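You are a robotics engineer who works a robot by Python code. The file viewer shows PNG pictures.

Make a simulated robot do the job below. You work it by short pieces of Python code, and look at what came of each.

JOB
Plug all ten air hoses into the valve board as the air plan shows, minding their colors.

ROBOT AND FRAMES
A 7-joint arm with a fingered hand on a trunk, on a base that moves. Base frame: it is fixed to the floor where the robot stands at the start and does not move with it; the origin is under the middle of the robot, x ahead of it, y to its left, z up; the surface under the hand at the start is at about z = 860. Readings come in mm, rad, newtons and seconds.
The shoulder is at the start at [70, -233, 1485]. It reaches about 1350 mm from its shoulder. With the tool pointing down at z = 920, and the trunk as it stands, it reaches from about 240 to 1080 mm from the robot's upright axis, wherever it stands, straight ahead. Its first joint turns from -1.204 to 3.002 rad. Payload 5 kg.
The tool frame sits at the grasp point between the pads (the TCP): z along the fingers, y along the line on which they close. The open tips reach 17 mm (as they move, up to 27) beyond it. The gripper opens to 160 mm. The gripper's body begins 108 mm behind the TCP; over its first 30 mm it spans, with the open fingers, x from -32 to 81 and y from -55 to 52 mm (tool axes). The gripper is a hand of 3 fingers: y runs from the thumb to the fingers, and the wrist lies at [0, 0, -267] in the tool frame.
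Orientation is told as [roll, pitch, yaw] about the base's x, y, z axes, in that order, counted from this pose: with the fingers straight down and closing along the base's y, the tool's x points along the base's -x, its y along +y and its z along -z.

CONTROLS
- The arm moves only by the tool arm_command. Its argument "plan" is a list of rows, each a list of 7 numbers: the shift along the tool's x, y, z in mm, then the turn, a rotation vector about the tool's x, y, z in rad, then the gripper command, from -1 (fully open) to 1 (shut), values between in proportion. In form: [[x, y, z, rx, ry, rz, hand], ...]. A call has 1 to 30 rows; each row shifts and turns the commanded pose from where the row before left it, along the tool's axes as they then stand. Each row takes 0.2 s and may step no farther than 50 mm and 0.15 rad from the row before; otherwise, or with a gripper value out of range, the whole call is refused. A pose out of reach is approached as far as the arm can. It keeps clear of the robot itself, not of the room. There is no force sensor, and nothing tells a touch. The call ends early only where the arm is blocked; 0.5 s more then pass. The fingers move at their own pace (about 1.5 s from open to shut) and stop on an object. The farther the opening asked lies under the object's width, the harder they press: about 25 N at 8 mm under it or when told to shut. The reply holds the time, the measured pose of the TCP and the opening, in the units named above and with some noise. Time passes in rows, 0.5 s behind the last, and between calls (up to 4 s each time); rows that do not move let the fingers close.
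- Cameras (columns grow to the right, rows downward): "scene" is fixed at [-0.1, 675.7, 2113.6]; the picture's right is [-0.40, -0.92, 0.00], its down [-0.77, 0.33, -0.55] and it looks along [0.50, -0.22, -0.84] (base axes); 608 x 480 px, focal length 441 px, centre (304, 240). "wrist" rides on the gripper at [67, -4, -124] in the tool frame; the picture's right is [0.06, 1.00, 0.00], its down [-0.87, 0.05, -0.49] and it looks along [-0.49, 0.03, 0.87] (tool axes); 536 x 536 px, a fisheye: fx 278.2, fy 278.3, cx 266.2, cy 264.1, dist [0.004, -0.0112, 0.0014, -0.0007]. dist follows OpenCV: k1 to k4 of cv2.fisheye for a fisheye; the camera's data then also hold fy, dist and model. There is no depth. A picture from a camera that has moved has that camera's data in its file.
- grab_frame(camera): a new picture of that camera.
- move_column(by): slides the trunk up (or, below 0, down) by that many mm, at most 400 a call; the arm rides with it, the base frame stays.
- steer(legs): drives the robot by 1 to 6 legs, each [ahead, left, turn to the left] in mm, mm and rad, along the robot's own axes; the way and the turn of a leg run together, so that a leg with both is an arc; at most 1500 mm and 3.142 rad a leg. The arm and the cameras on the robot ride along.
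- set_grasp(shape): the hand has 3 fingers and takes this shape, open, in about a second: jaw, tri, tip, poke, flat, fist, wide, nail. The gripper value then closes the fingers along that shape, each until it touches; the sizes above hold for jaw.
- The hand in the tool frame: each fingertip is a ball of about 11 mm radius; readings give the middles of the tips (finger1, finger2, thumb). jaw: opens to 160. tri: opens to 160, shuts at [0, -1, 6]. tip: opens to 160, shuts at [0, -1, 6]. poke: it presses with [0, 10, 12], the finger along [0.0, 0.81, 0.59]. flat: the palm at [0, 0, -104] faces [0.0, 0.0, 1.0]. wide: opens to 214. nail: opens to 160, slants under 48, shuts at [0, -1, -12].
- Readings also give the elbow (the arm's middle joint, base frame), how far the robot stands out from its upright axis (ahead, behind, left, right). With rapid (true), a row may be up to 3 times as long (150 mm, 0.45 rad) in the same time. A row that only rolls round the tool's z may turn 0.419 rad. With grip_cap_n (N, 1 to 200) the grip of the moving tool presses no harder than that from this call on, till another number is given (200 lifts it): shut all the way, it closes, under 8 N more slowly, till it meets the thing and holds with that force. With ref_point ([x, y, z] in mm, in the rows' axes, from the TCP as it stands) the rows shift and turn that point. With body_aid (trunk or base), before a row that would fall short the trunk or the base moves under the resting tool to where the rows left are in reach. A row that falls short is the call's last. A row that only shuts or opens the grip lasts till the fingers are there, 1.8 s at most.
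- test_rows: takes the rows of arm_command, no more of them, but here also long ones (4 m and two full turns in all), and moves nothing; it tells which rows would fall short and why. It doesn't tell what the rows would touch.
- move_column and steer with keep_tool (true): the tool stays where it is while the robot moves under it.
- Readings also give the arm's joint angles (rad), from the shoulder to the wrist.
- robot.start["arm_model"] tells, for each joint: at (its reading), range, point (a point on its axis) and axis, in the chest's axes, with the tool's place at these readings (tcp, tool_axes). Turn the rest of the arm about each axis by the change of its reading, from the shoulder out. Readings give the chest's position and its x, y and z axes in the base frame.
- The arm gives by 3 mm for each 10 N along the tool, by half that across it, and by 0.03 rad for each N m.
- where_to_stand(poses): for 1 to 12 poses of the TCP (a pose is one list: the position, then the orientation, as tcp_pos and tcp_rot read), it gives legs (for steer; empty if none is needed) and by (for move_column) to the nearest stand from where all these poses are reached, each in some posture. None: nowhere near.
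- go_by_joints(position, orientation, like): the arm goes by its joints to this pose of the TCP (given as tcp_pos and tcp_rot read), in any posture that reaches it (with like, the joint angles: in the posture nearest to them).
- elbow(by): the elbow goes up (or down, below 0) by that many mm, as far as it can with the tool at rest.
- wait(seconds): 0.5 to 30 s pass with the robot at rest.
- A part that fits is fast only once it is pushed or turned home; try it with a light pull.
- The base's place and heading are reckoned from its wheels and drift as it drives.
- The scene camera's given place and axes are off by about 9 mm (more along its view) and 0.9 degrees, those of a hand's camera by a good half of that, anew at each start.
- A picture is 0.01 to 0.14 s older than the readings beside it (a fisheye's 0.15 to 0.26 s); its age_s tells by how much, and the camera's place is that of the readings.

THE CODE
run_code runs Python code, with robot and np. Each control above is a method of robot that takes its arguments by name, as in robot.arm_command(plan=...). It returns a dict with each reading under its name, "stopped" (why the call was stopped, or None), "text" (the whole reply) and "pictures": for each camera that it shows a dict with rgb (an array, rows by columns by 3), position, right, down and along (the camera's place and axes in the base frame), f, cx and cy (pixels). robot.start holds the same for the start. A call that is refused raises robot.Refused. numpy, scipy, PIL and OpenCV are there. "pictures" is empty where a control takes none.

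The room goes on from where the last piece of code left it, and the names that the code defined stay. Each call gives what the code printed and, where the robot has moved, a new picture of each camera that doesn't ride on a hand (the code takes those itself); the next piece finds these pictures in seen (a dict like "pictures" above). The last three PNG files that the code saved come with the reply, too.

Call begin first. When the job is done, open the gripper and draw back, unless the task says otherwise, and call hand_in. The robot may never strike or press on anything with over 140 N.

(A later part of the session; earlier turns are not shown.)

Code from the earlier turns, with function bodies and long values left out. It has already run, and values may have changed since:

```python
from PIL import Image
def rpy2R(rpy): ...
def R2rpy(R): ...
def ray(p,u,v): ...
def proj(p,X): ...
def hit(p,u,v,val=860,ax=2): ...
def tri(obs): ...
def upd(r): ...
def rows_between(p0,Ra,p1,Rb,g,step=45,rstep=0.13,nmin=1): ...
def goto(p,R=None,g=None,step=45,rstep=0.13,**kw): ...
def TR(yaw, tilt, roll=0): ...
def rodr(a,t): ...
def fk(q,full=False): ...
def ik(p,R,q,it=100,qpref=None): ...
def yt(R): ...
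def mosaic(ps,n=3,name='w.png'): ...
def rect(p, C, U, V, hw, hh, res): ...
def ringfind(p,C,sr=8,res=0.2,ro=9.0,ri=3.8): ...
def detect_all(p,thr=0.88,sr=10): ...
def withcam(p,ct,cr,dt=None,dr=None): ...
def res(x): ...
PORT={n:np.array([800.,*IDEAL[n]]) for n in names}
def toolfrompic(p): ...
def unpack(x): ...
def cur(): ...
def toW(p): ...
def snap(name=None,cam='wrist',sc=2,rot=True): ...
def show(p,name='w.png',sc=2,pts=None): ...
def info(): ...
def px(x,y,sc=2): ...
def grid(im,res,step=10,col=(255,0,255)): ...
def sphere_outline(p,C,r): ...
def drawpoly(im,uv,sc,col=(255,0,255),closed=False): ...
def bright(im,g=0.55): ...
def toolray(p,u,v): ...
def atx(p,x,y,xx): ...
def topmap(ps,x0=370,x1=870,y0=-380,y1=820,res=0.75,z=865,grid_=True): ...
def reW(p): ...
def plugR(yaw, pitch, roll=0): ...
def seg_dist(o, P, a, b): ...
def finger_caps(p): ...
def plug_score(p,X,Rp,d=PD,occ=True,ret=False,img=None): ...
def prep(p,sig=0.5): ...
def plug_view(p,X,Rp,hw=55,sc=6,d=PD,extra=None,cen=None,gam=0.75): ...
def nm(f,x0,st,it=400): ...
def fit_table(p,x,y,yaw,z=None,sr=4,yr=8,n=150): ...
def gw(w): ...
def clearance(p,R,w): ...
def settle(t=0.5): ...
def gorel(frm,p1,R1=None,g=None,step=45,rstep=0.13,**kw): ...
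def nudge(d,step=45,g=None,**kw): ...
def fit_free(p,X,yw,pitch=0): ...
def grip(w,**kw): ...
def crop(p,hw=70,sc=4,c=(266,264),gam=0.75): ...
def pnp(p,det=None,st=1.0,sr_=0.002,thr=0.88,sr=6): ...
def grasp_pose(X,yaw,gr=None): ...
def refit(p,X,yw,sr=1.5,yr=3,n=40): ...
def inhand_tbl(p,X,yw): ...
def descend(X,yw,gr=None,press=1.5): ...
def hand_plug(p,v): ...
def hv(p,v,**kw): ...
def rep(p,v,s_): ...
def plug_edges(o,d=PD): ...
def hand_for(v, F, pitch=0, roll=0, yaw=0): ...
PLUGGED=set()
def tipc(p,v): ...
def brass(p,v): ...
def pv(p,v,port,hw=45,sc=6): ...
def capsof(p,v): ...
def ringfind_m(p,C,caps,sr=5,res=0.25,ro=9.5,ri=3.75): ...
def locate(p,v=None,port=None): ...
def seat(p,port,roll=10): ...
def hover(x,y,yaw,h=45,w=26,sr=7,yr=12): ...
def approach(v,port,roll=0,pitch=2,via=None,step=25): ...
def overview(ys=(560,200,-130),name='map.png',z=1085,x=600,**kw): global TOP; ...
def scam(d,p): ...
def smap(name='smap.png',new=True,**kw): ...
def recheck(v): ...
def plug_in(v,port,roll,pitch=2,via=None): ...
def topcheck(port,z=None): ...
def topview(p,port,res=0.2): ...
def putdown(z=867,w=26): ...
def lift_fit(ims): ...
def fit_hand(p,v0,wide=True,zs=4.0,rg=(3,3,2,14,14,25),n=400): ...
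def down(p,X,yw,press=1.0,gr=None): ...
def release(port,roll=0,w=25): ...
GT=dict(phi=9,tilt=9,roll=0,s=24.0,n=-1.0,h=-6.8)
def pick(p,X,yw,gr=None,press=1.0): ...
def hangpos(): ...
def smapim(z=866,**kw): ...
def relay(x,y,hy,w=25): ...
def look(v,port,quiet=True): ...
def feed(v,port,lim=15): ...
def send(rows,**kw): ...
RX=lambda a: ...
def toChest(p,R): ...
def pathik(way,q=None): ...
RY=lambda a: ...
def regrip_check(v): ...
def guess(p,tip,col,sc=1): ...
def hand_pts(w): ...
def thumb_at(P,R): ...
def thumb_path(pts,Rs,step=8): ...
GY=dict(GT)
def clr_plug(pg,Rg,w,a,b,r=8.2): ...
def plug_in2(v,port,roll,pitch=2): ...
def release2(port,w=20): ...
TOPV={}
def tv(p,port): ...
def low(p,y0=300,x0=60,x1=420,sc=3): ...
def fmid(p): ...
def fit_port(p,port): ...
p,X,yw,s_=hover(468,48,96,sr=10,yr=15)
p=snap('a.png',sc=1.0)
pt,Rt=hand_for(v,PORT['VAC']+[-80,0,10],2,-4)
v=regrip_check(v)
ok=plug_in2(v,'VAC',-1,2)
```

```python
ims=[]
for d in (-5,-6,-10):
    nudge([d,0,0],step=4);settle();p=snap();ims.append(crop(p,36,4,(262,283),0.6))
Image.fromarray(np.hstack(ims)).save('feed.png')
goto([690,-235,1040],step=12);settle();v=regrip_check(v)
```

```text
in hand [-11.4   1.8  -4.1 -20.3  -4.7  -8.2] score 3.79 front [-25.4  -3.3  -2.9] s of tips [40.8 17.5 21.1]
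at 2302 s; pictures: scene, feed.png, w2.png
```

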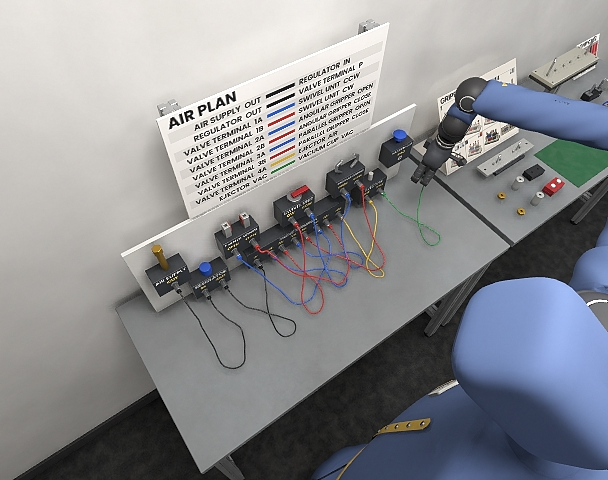

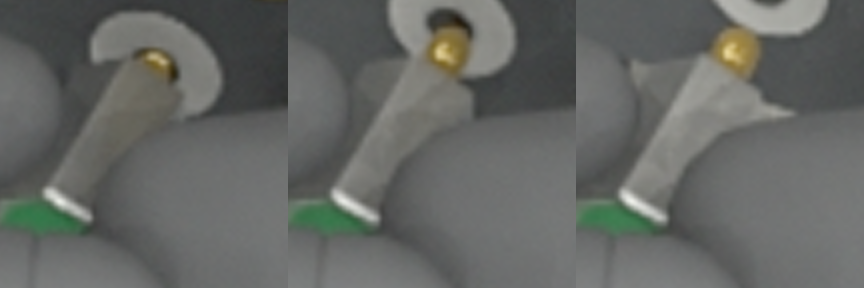

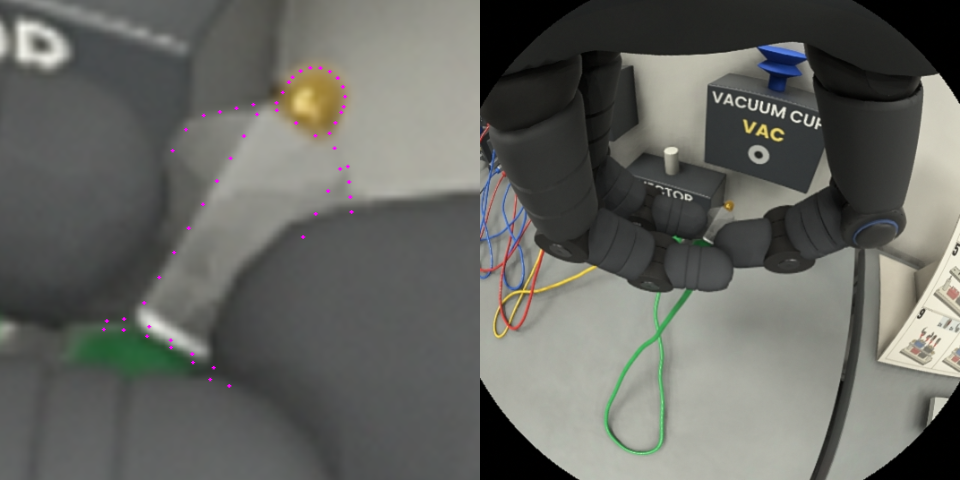

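```python
goto([600,-200,1080],TR(40,6),step=20)
goto([520,-100,1000],TR(90,5),step=20)
goto([480,0,910],TR(120,3),step=15)
p,X,yw,s_=relay(472,10,126)
show(p,'a.png',1.2);Image.fromarray(plug_view(p,X,plugR(yw,0),hw=50,sc=5)).save('b.png')
```

```text
grip 25 25.5 [[15.1, 22.5, -12.1], [-14.8, 22.8, -12.1], [-0.7, -24.0, -12.5]]
[456.24   29.321 868.2  ] 103.19885715674198 4.139460727268997
at 2314 s; pictures: scene, a.png, b.png
```

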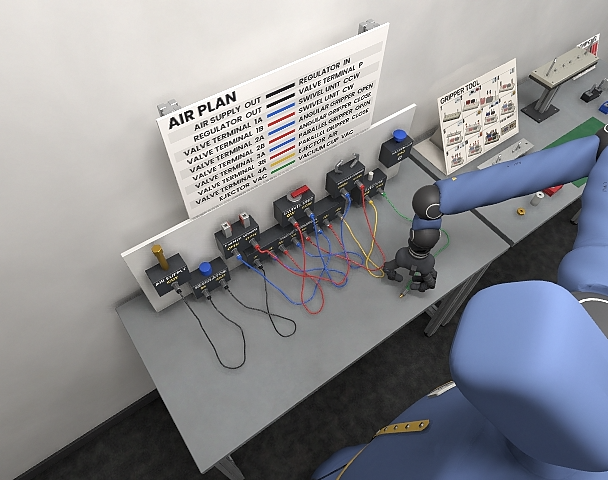

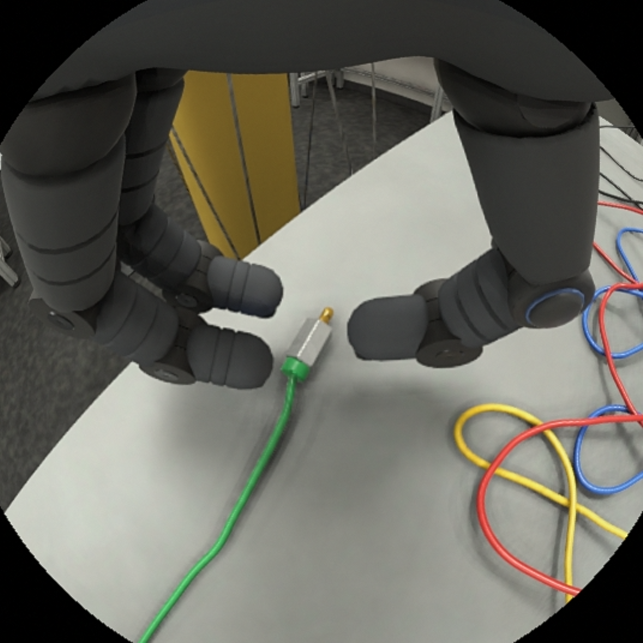

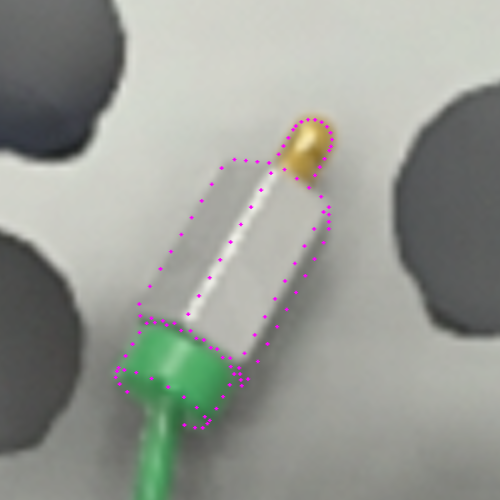

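```python
G5=dict(phi=3,tilt=8,roll=0,s=27.0,n=-1.0,h=-7.0)
v=pick(p,X,yw,G5)
p=snap('a.png',sc=1.0)
```

```text
plug [456.011  28.167 868.2  ] 103.4 4.31
 down: s,n 28.3 -1.6 h -8.3 phi 2.6 z 859.6 861.0 4.26
 down: s,n 27.8 -0.2 h -8.5 phi 2.7 z 861.0 860.2 4.27
grip 0 4.7 [[14.9, 8.8, -12.8], [-14.5, 12.5, -12.4], [-0.2, -16.0, -14.6]]
grip 0 0.1 [[14.0, 0.8, -15.2], [-15.7, 13.6, -10.0], [-0.4, -13.3, -11.1]]
in hand [-12.6  -0.   -4.6 -19.1  -6.5  -4.6] score 4.16 front [-26.7  -4.9  -2.9] s of tips [41.4 17.1 22.9]
at 2327 s; pictures: scene, pick.png, a.png
```

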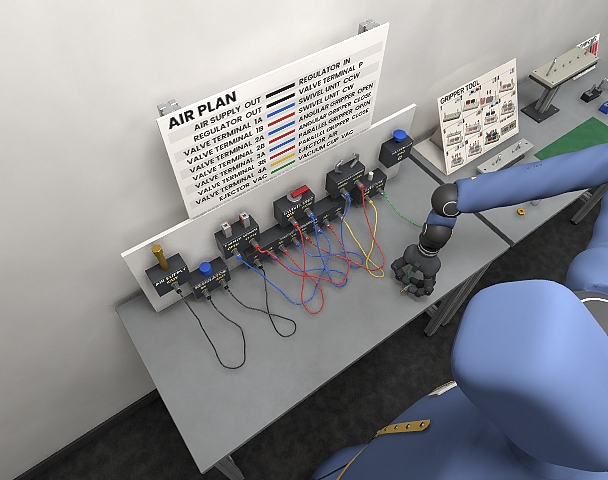

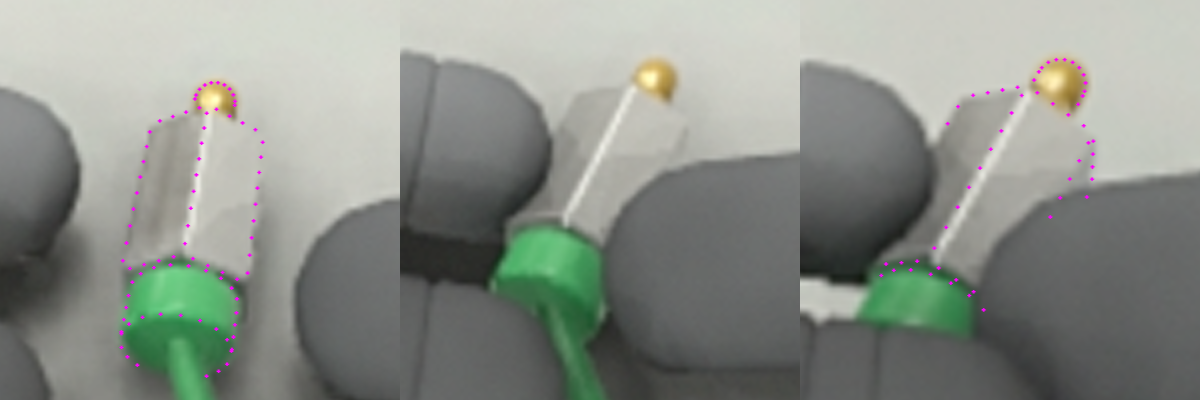

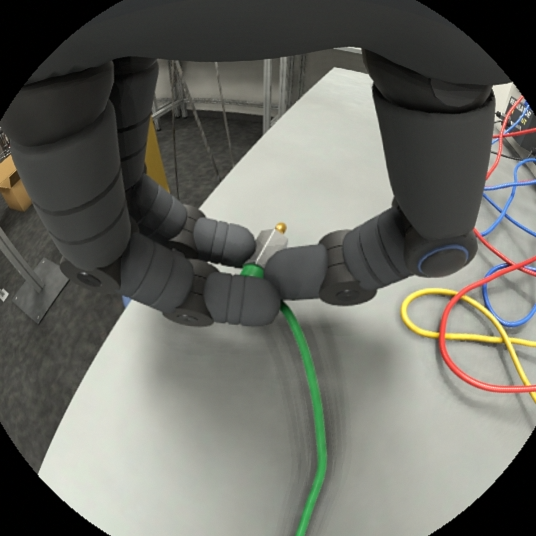

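```python
p,X,yw,s_=relay(490,-10,128)
print(X,yw)
Rp=plugR(yw,0);piv=X-27*Rp[:,0]
Rs=TR(yw+20,0,15)
nudge([0,0,40]);goto(cur()[0]+[-40,0,20],Rs,g=-1,step=20);settle(1.5)
def arc(h,lat=14,r=31): R_=plugR(h,0);q=piv+r*R_[:,0]-lat*R_[:,1];return [q[0],q[1],873]
q0=arc(yw,22);goto(thumb_at([q0[0],q0[1],915],Rs),Rs,step=20);settle()
thumb_path([[q0[0],q0[1],882],q0,arc(yw+15),arc(yw+30),arc(yw+45)],Rs,step=5)
nudge(4*plugR(yw-45,0)[:,0]);nudge([0,0,60],step=20);nudge([60,30,0]);settle()
p=snap('a.png',sc=1.2)
Image.fromarray(topmap([p],x0=390,x1=590,y0=-110,y1=90,res=0.35,z=868)).save('b.png')
```

```text
grip 25 25.0 [[15.3, 22.5, -12.5], [-15.0, 23.7, -11.6], [-0.6, -25.1, -12.9]]
[472.455   3.971 868.2  ] 117.43886122753136 4.2697307281118215
[472.455   3.971 868.2  ] 117.43886122753136
at 2349 s; pictures: scene, a.png, b.png
```

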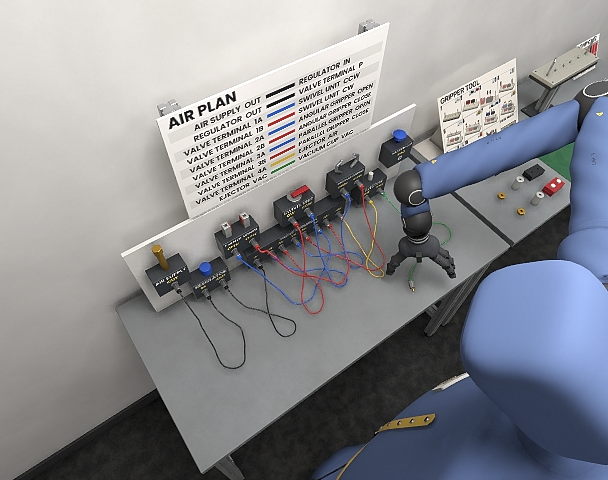

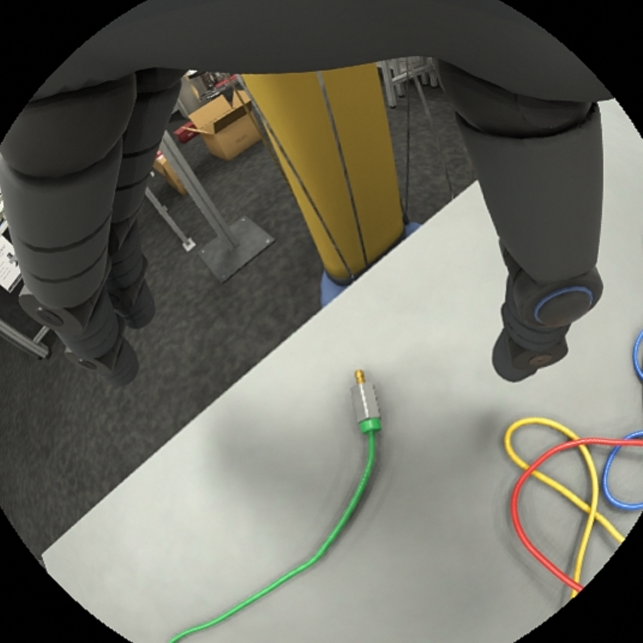

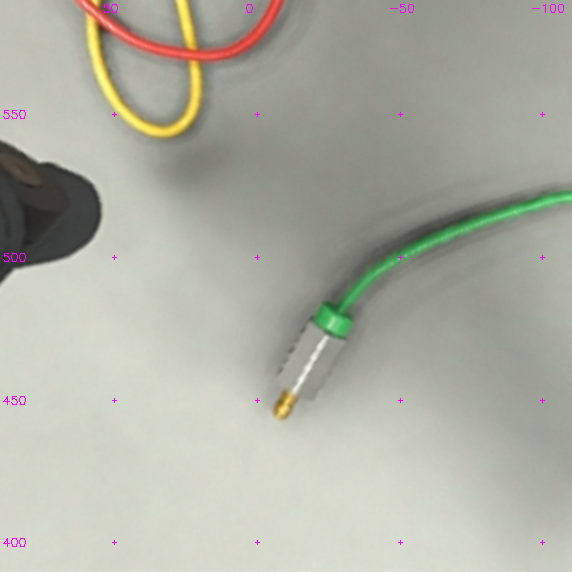

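```python
goto([480,-25,980],TR(158,4),g=gw(26),step=25);settle(1.5)
p,X,yw,s_=hover(462,-18,150)
G6=dict(GT);G6['s']=24.6;G6['phi']=10
if s_>3.3: v=pick(p,X,yw,G6)
p=snap('a.png',sc=1.0)
```

```text
t 2354.0 tcp [473.6 -21.2 903.6] yaw,tilt,roll [161.1    5.91  -0.67] w 26.6 q [ 1.5   1.23 -2.09  2.13 -1.1  -0.22 -1.96] elb [ 291. -334. 1466.] col -892.0
plug [456.217 -14.522 868.2  ] 149.9 4.13
plug [456.11  -13.216 868.2  ] 150.2 4.39
 down: s,n 24.8 -1.5 h -6.3 phi 9.9 z 861.2 860.8 3.89
grip 0 2.2 [[15.6, 6.6, -11.0], [-14.8, 12.7, -11.6], [0.1, -16.5, -12.7]]
grip 0 0.7 [[15.6, 4.7, -11.6], [-14.8, 13.6, -10.8], [0.9, -16.1, -12.9]]
in hand [-12.3  -1.3  -3.9  -2.6  -6.7   4.6] score 4.46 front [-27.2  -2.   -2.1] s of tips [43.9 14.  28.5]
at 2365 s; pictures: scene, pick.png, a.png
```

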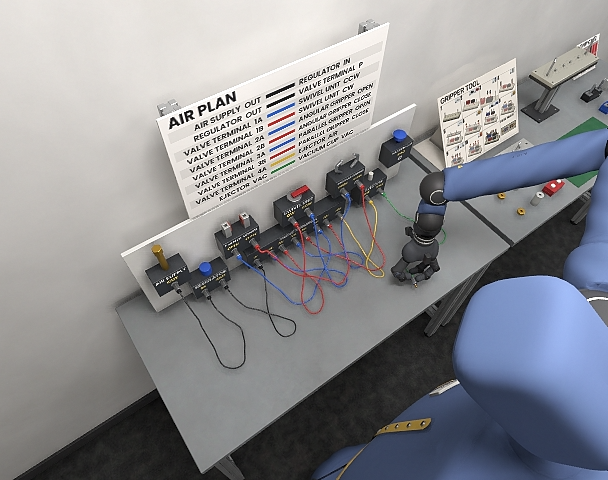

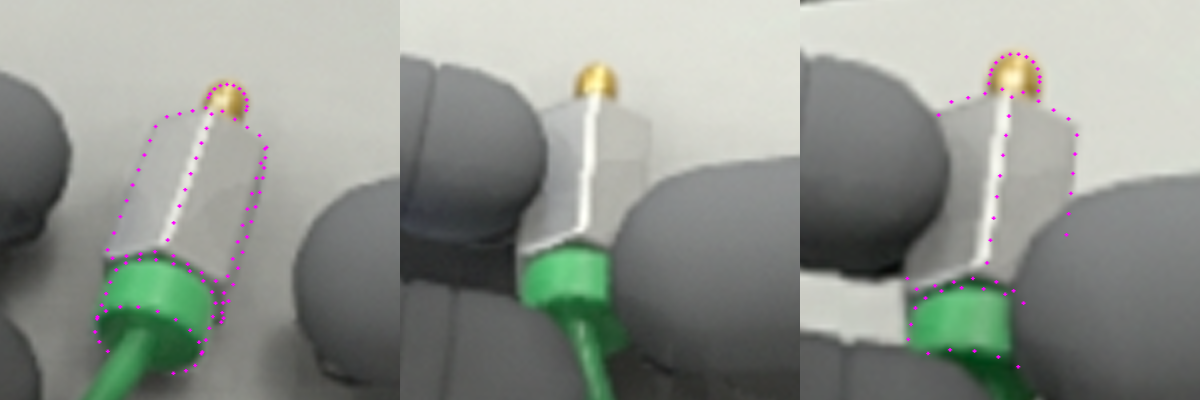

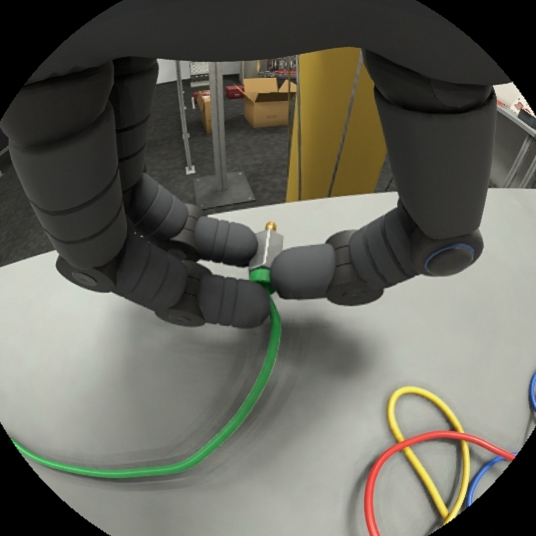

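```python
goto([495,-50,990],TR(120,8),step=20,rstep=0.1)
goto([540,-140,1100],TR(55,8),step=20,rstep=0.1)
goto([610,-225,1085],TR(10,8),step=20,rstep=0.1)
pt,Rt=hand_for(v,PORT['VAC']+[-80,0,10],2,0)
goto(pt,Rt,step=15,rstep=0.1);settle(1);info()
v=regrip_check(v)
ok=plug_in2(v,'VAC',0,1.5);print(ok)
```

```text
t 2374.6 tcp [ 692.9 -232.1 1044.2] yaw,tilt,roll [ 2.77  8.29 -0.31] w 0.0 q [ 1.47  1.33 -1.65  1.72 -1.26 -0.11  0.33] elb [ 241. -355. 1483.] col -892.0
in hand [-12.4  -1.1  -3.3  -3.7  -5.9  -0.8] score 3.64 front [-27.2  -2.1  -1.8] s of tips [44.  14.1 27.2]
clearance at home (3.5, array([-15.,  15., -12.]))
t 2376.3 tcp [ 736.3 -227.2 1032. ] yaw,tilt,roll [ 3.2   7.26 -0.6 ] w 0.0 q [ 1.44  1.25 -1.61  1.61 -1.29 -0.1   0.3 ] elb [ 286. -339. 1472.] col -888.0
brass offset [-0.7  2.1]
(-9.8 -1.7 -0.1) (-2.8 -0.1 0.1) | (-0.8 0.3 0.5) (1.2 0.3 1.2) (3.5 0.1 1.4) (6.0 -0.0 0.7) (7.3 -0.2 0.2) (8.0 -0.5 1.4) (11.6 -0.4 1.2) (12.0 -0.1 0.9) pull (11.2 0.6 1.8) cmd 15.7 ok True
True
at 2390 s; pictures: scene, w2.png, feed.png
```

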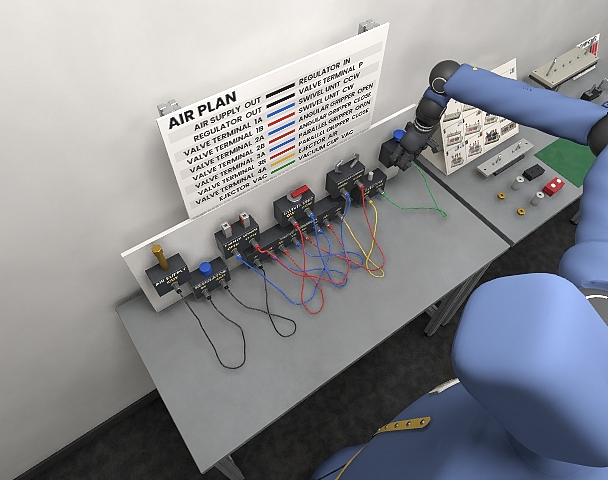

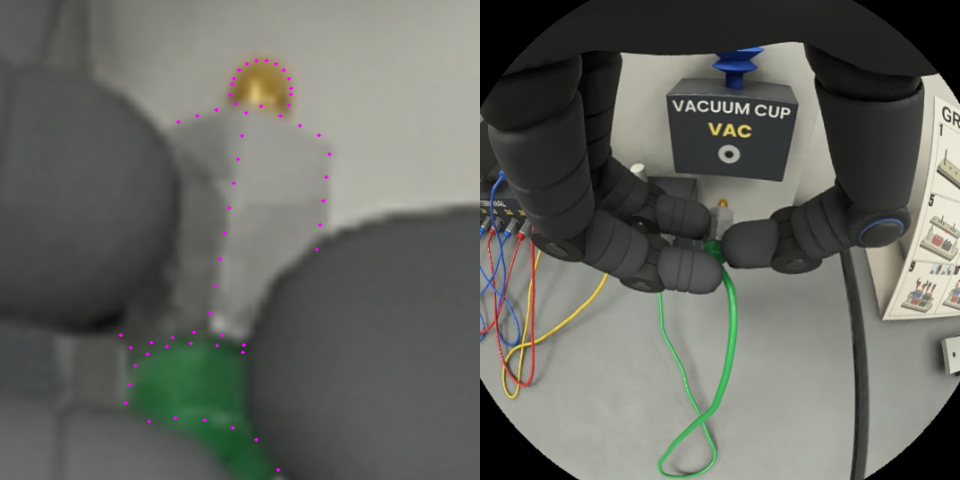

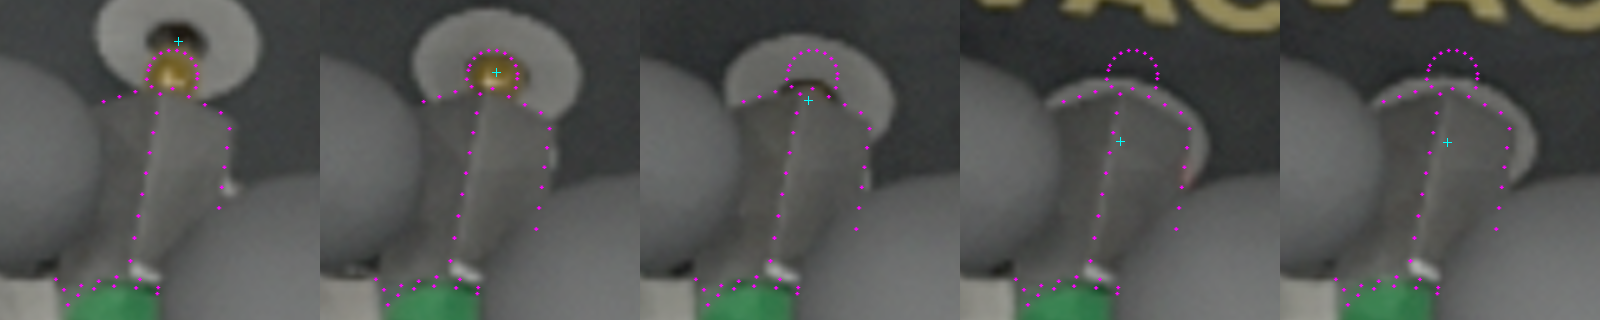

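```python
release('VAC',0)
goto([660,-220,1130],TR(5,0),step=30)
goto([650,-200,1140],TR(95,0),step=30)
goto([665,-210,1130],TR(180,-6),step=25)
UP=['VAC','AGclose','AGopen','CCW','CW','PGclose','PGopen','ASout'];shots={}
for k in UP:
    p=topcheck(k,1110);tv(p,k);shots[k]=p
info()
Image.fromarray(np.hstack([TOPV[k] for k in UP[::-1]])).save('b.png')
show(shots['CW'],'a.png',1.5)
```

```text
grip 25 24.0 [[15.0, 23.5, -12.2], [-14.5, 23.0, -12.0], [0.5, -24.0, -12.7]]
VAC (70.7, array([  65.,   -4., -128.]))
AGclose (70.7, array([  65.,   -4., -128.]))
AGopen (70.7, array([  65.,   -4., -128.]))
CCW (70.7, array([  65.,   -4., -128.]))
CW (70.7, array([  65.,   -4., -128.]))
PGclose (70.7, array([  65.,   -4., -128.]))
PGopen (70.7, array([  65.,   -4., -128.]))
ASout (70.7, array([  65.,   -4., -128.]))
t 2419.9 tcp [ 703.8  602.  1108. ] yaw,tilt,roll [-179.84   -5.66   -0.03] w 24.0 q [ 1.8   0.03 -1.91  1.67 -1.23  0.09 -1.49] elb [ 618.  207. 1604.] col -879.0
at 2420 s; pictures: scene, rel.png, b.png, a.png
```

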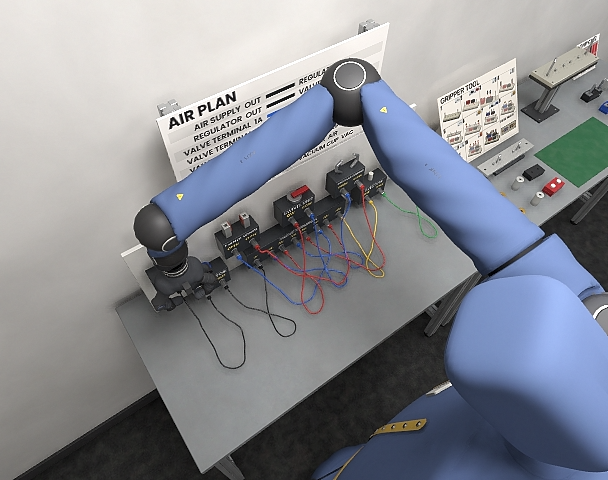

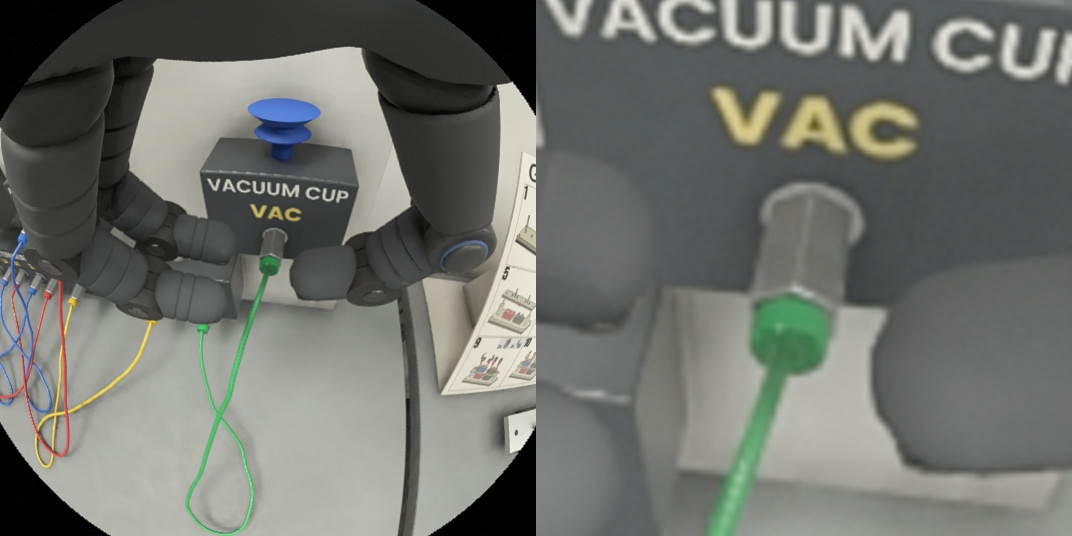

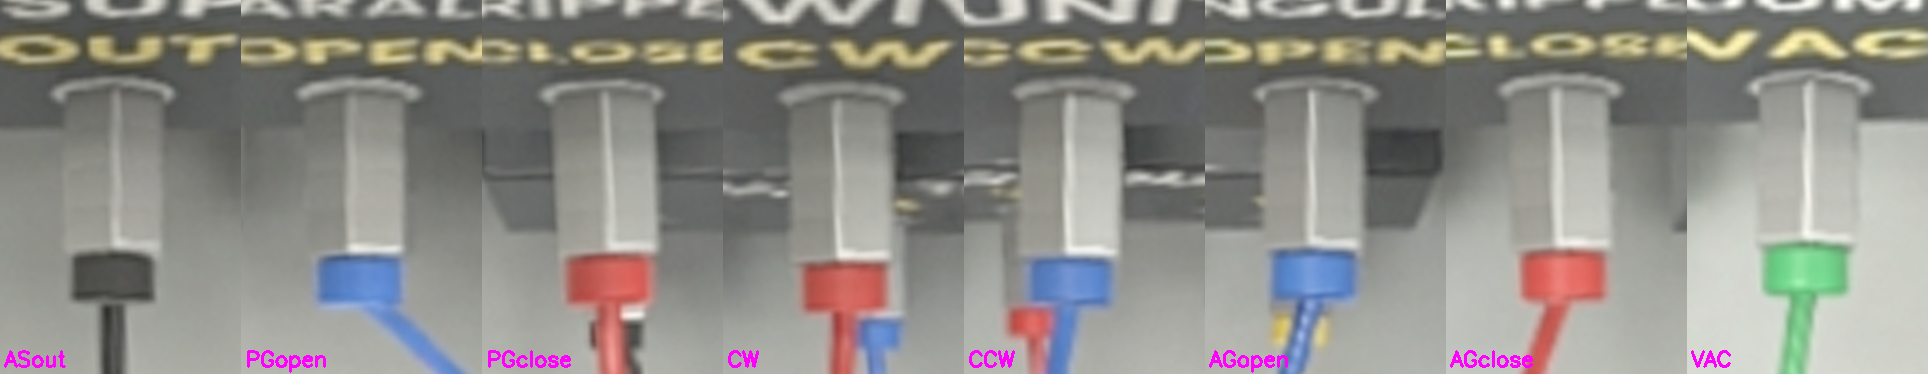

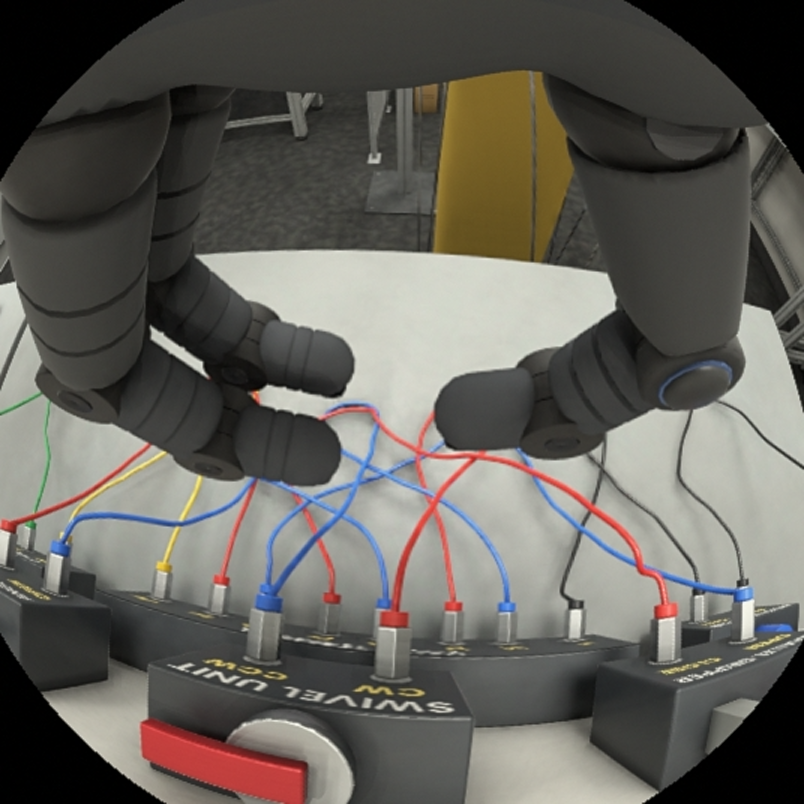

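```python
pickshot={'REGin':'ASout','REGout':'PGopen','P':'PGopen','1A':'PGclose','1B':'CW','2A':'CCW','2B':'CW','3A':'CCW','3B':'AGopen','4A':'AGclose','EJair':'AGclose','EJvac':'VAC'}
ims=[tv(shots[s],k) for k,s in pickshot.items()]
Image.fromarray(np.vstack([np.hstack(ims[:6]),np.hstack(ims[6:])])).save('b.png')
goto([620,560,1150],step=30)
goto([590,420,1180],TR(90,0),step=30)
goto([600,330,1230],TR(0,0),g=-1,step=30)
goto([620,330,1260],TR(0,35),step=30);settle(1);info();p1=snap()
goto([620,60,1260],TR(0,35),step=35);settle(1);info();p2=snap()
show(p1,'a.png',1.6);show(p2,'c.png',1.6)
```

```text
t 2429.8 tcp [ 620.1  328.8 1259.1] yaw,tilt,roll [ 0.2  34.88 -0.4 ] w 160.1 q [ 2.21  0.41 -2.05  2.48 -1.26 -0.34  2.01] elb [ 506.   -9. 1787.] col -875.0
SHORT  far as the arm can: row 3 (row 3: joint 3, 4 at its end (1 is at the shoulder); short by 23.0 mm and 0.0 rad)
t 2433.9 tcp [ 624.2  248.8 1259.1] yaw,tilt,roll [ 0.05 34.82 -0.12] w 160.1 q [ 2.55  0.34 -2.56  2.52 -0.74 -0.39  1.83] elb [ 397.   14. 1912.] col -875.0
at 2434 s; pictures: scene, b.png, a.png, c.png
```

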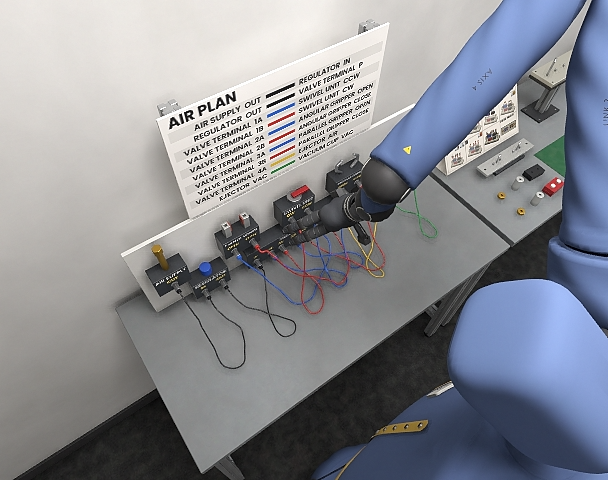

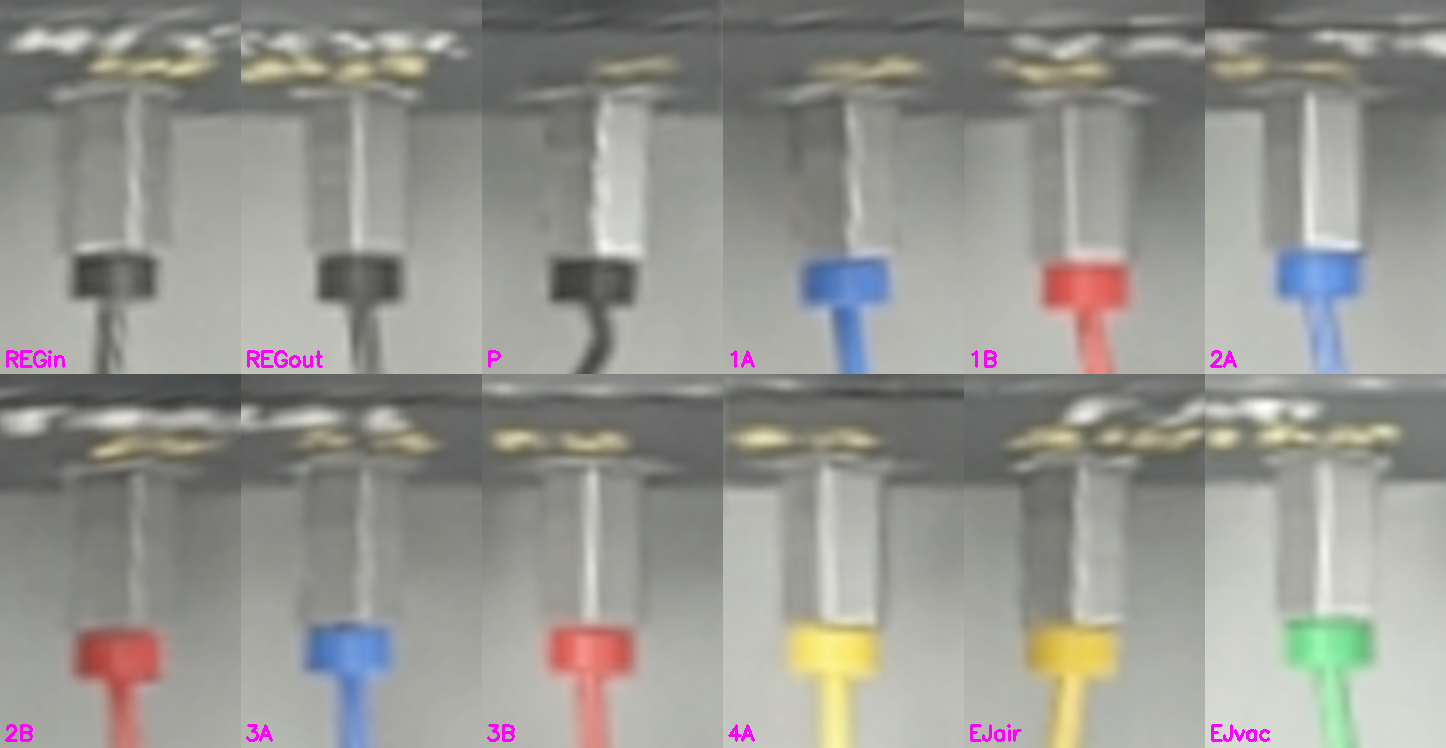

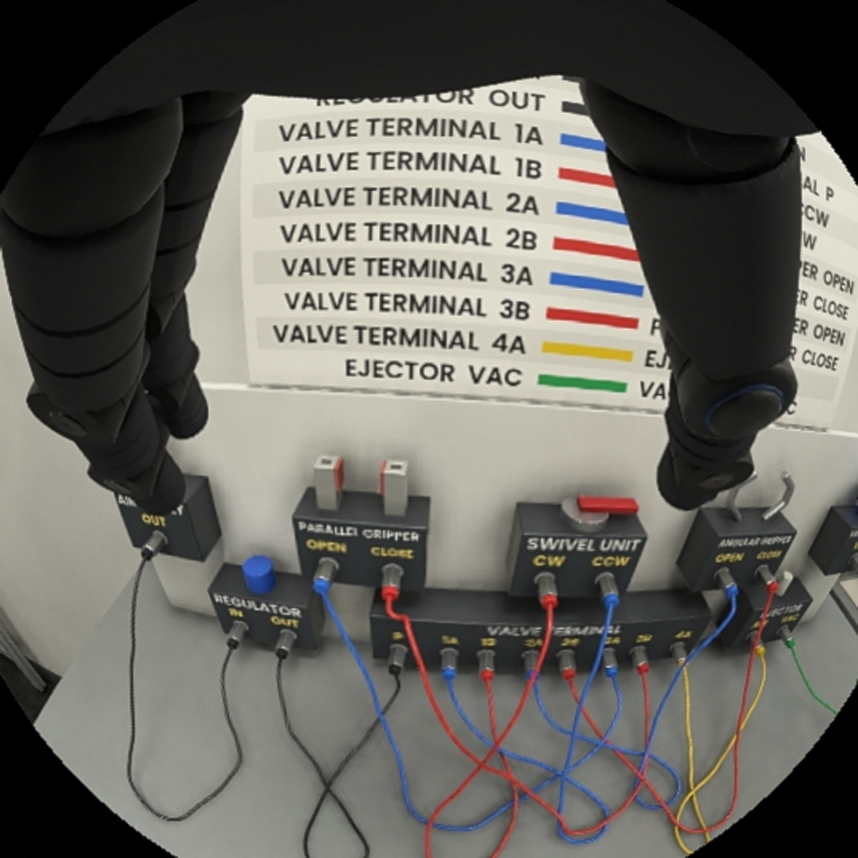

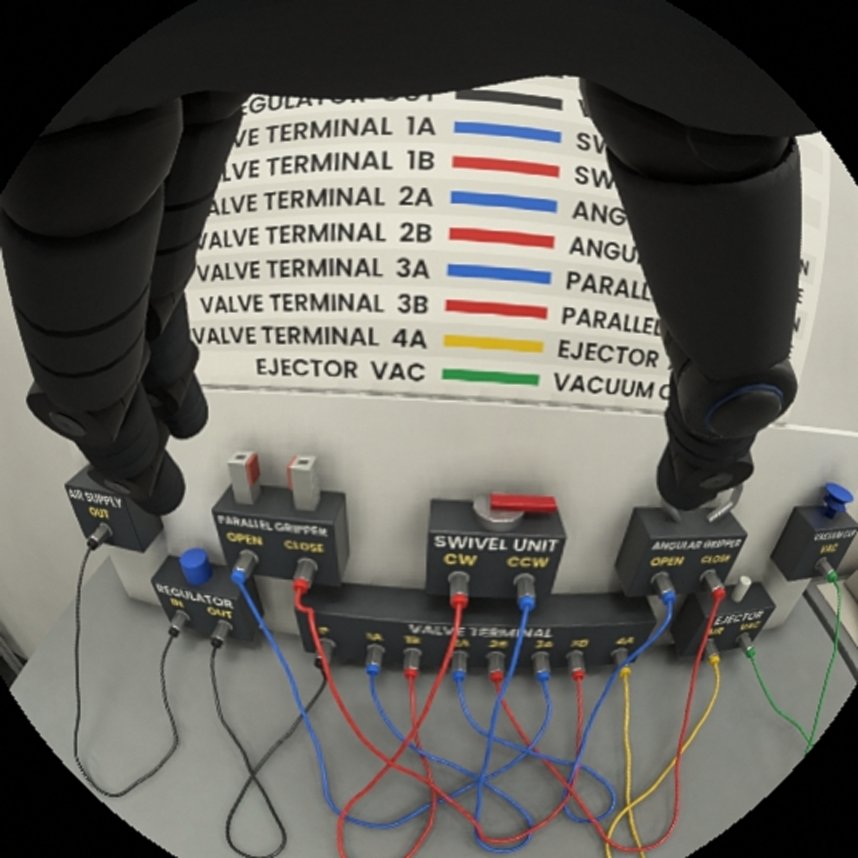

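```python
goto([600,380,1250],TR(0,20),g=-1,step=25)
goto([520,520,1220],TR(0,5),step=25);settle(3);info()
p=snap('a.png',sc=1.4);print(sorted(PLUGGED),len(PLUGGED))
```

```text
t 2441.0 tcp [ 524.   519.2 1221.5] yaw,tilt,roll [-0.13  5.03 -0.2 ] w 160.1 q [ 2.25  0.08 -2.03  2.2  -0.92  0.26  2.08] elb [ 517.  175. 1825.] col -875.0
['1A', '1B', '2A', '2B', '3A', '3B', '4A', 'AGclose', 'AGopen', 'ASout', 'CCW', 'CW', 'EJair', 'EJvac', 'P', 'PGclose', 'PGopen', 'REGin', 'REGout', 'VAC'] 20
at 2441 s; pictures: scene, a.png
```

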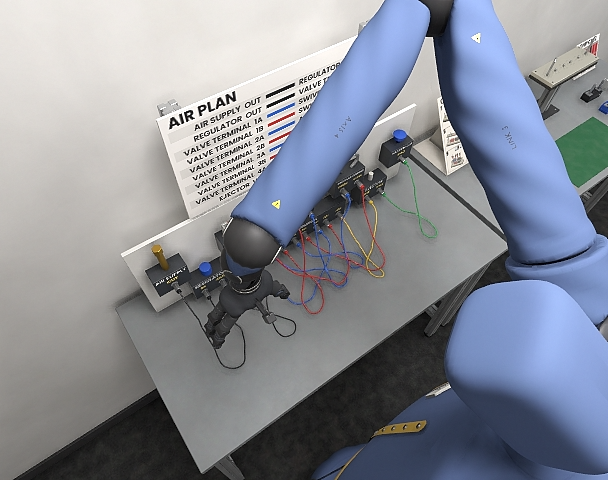

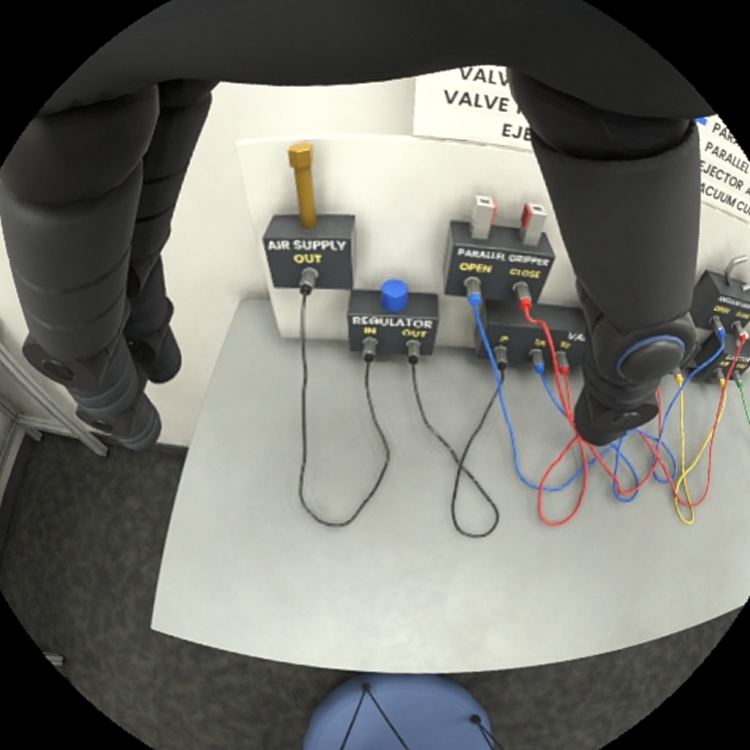

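Request:
hand_in()

```text
Handed in.
```

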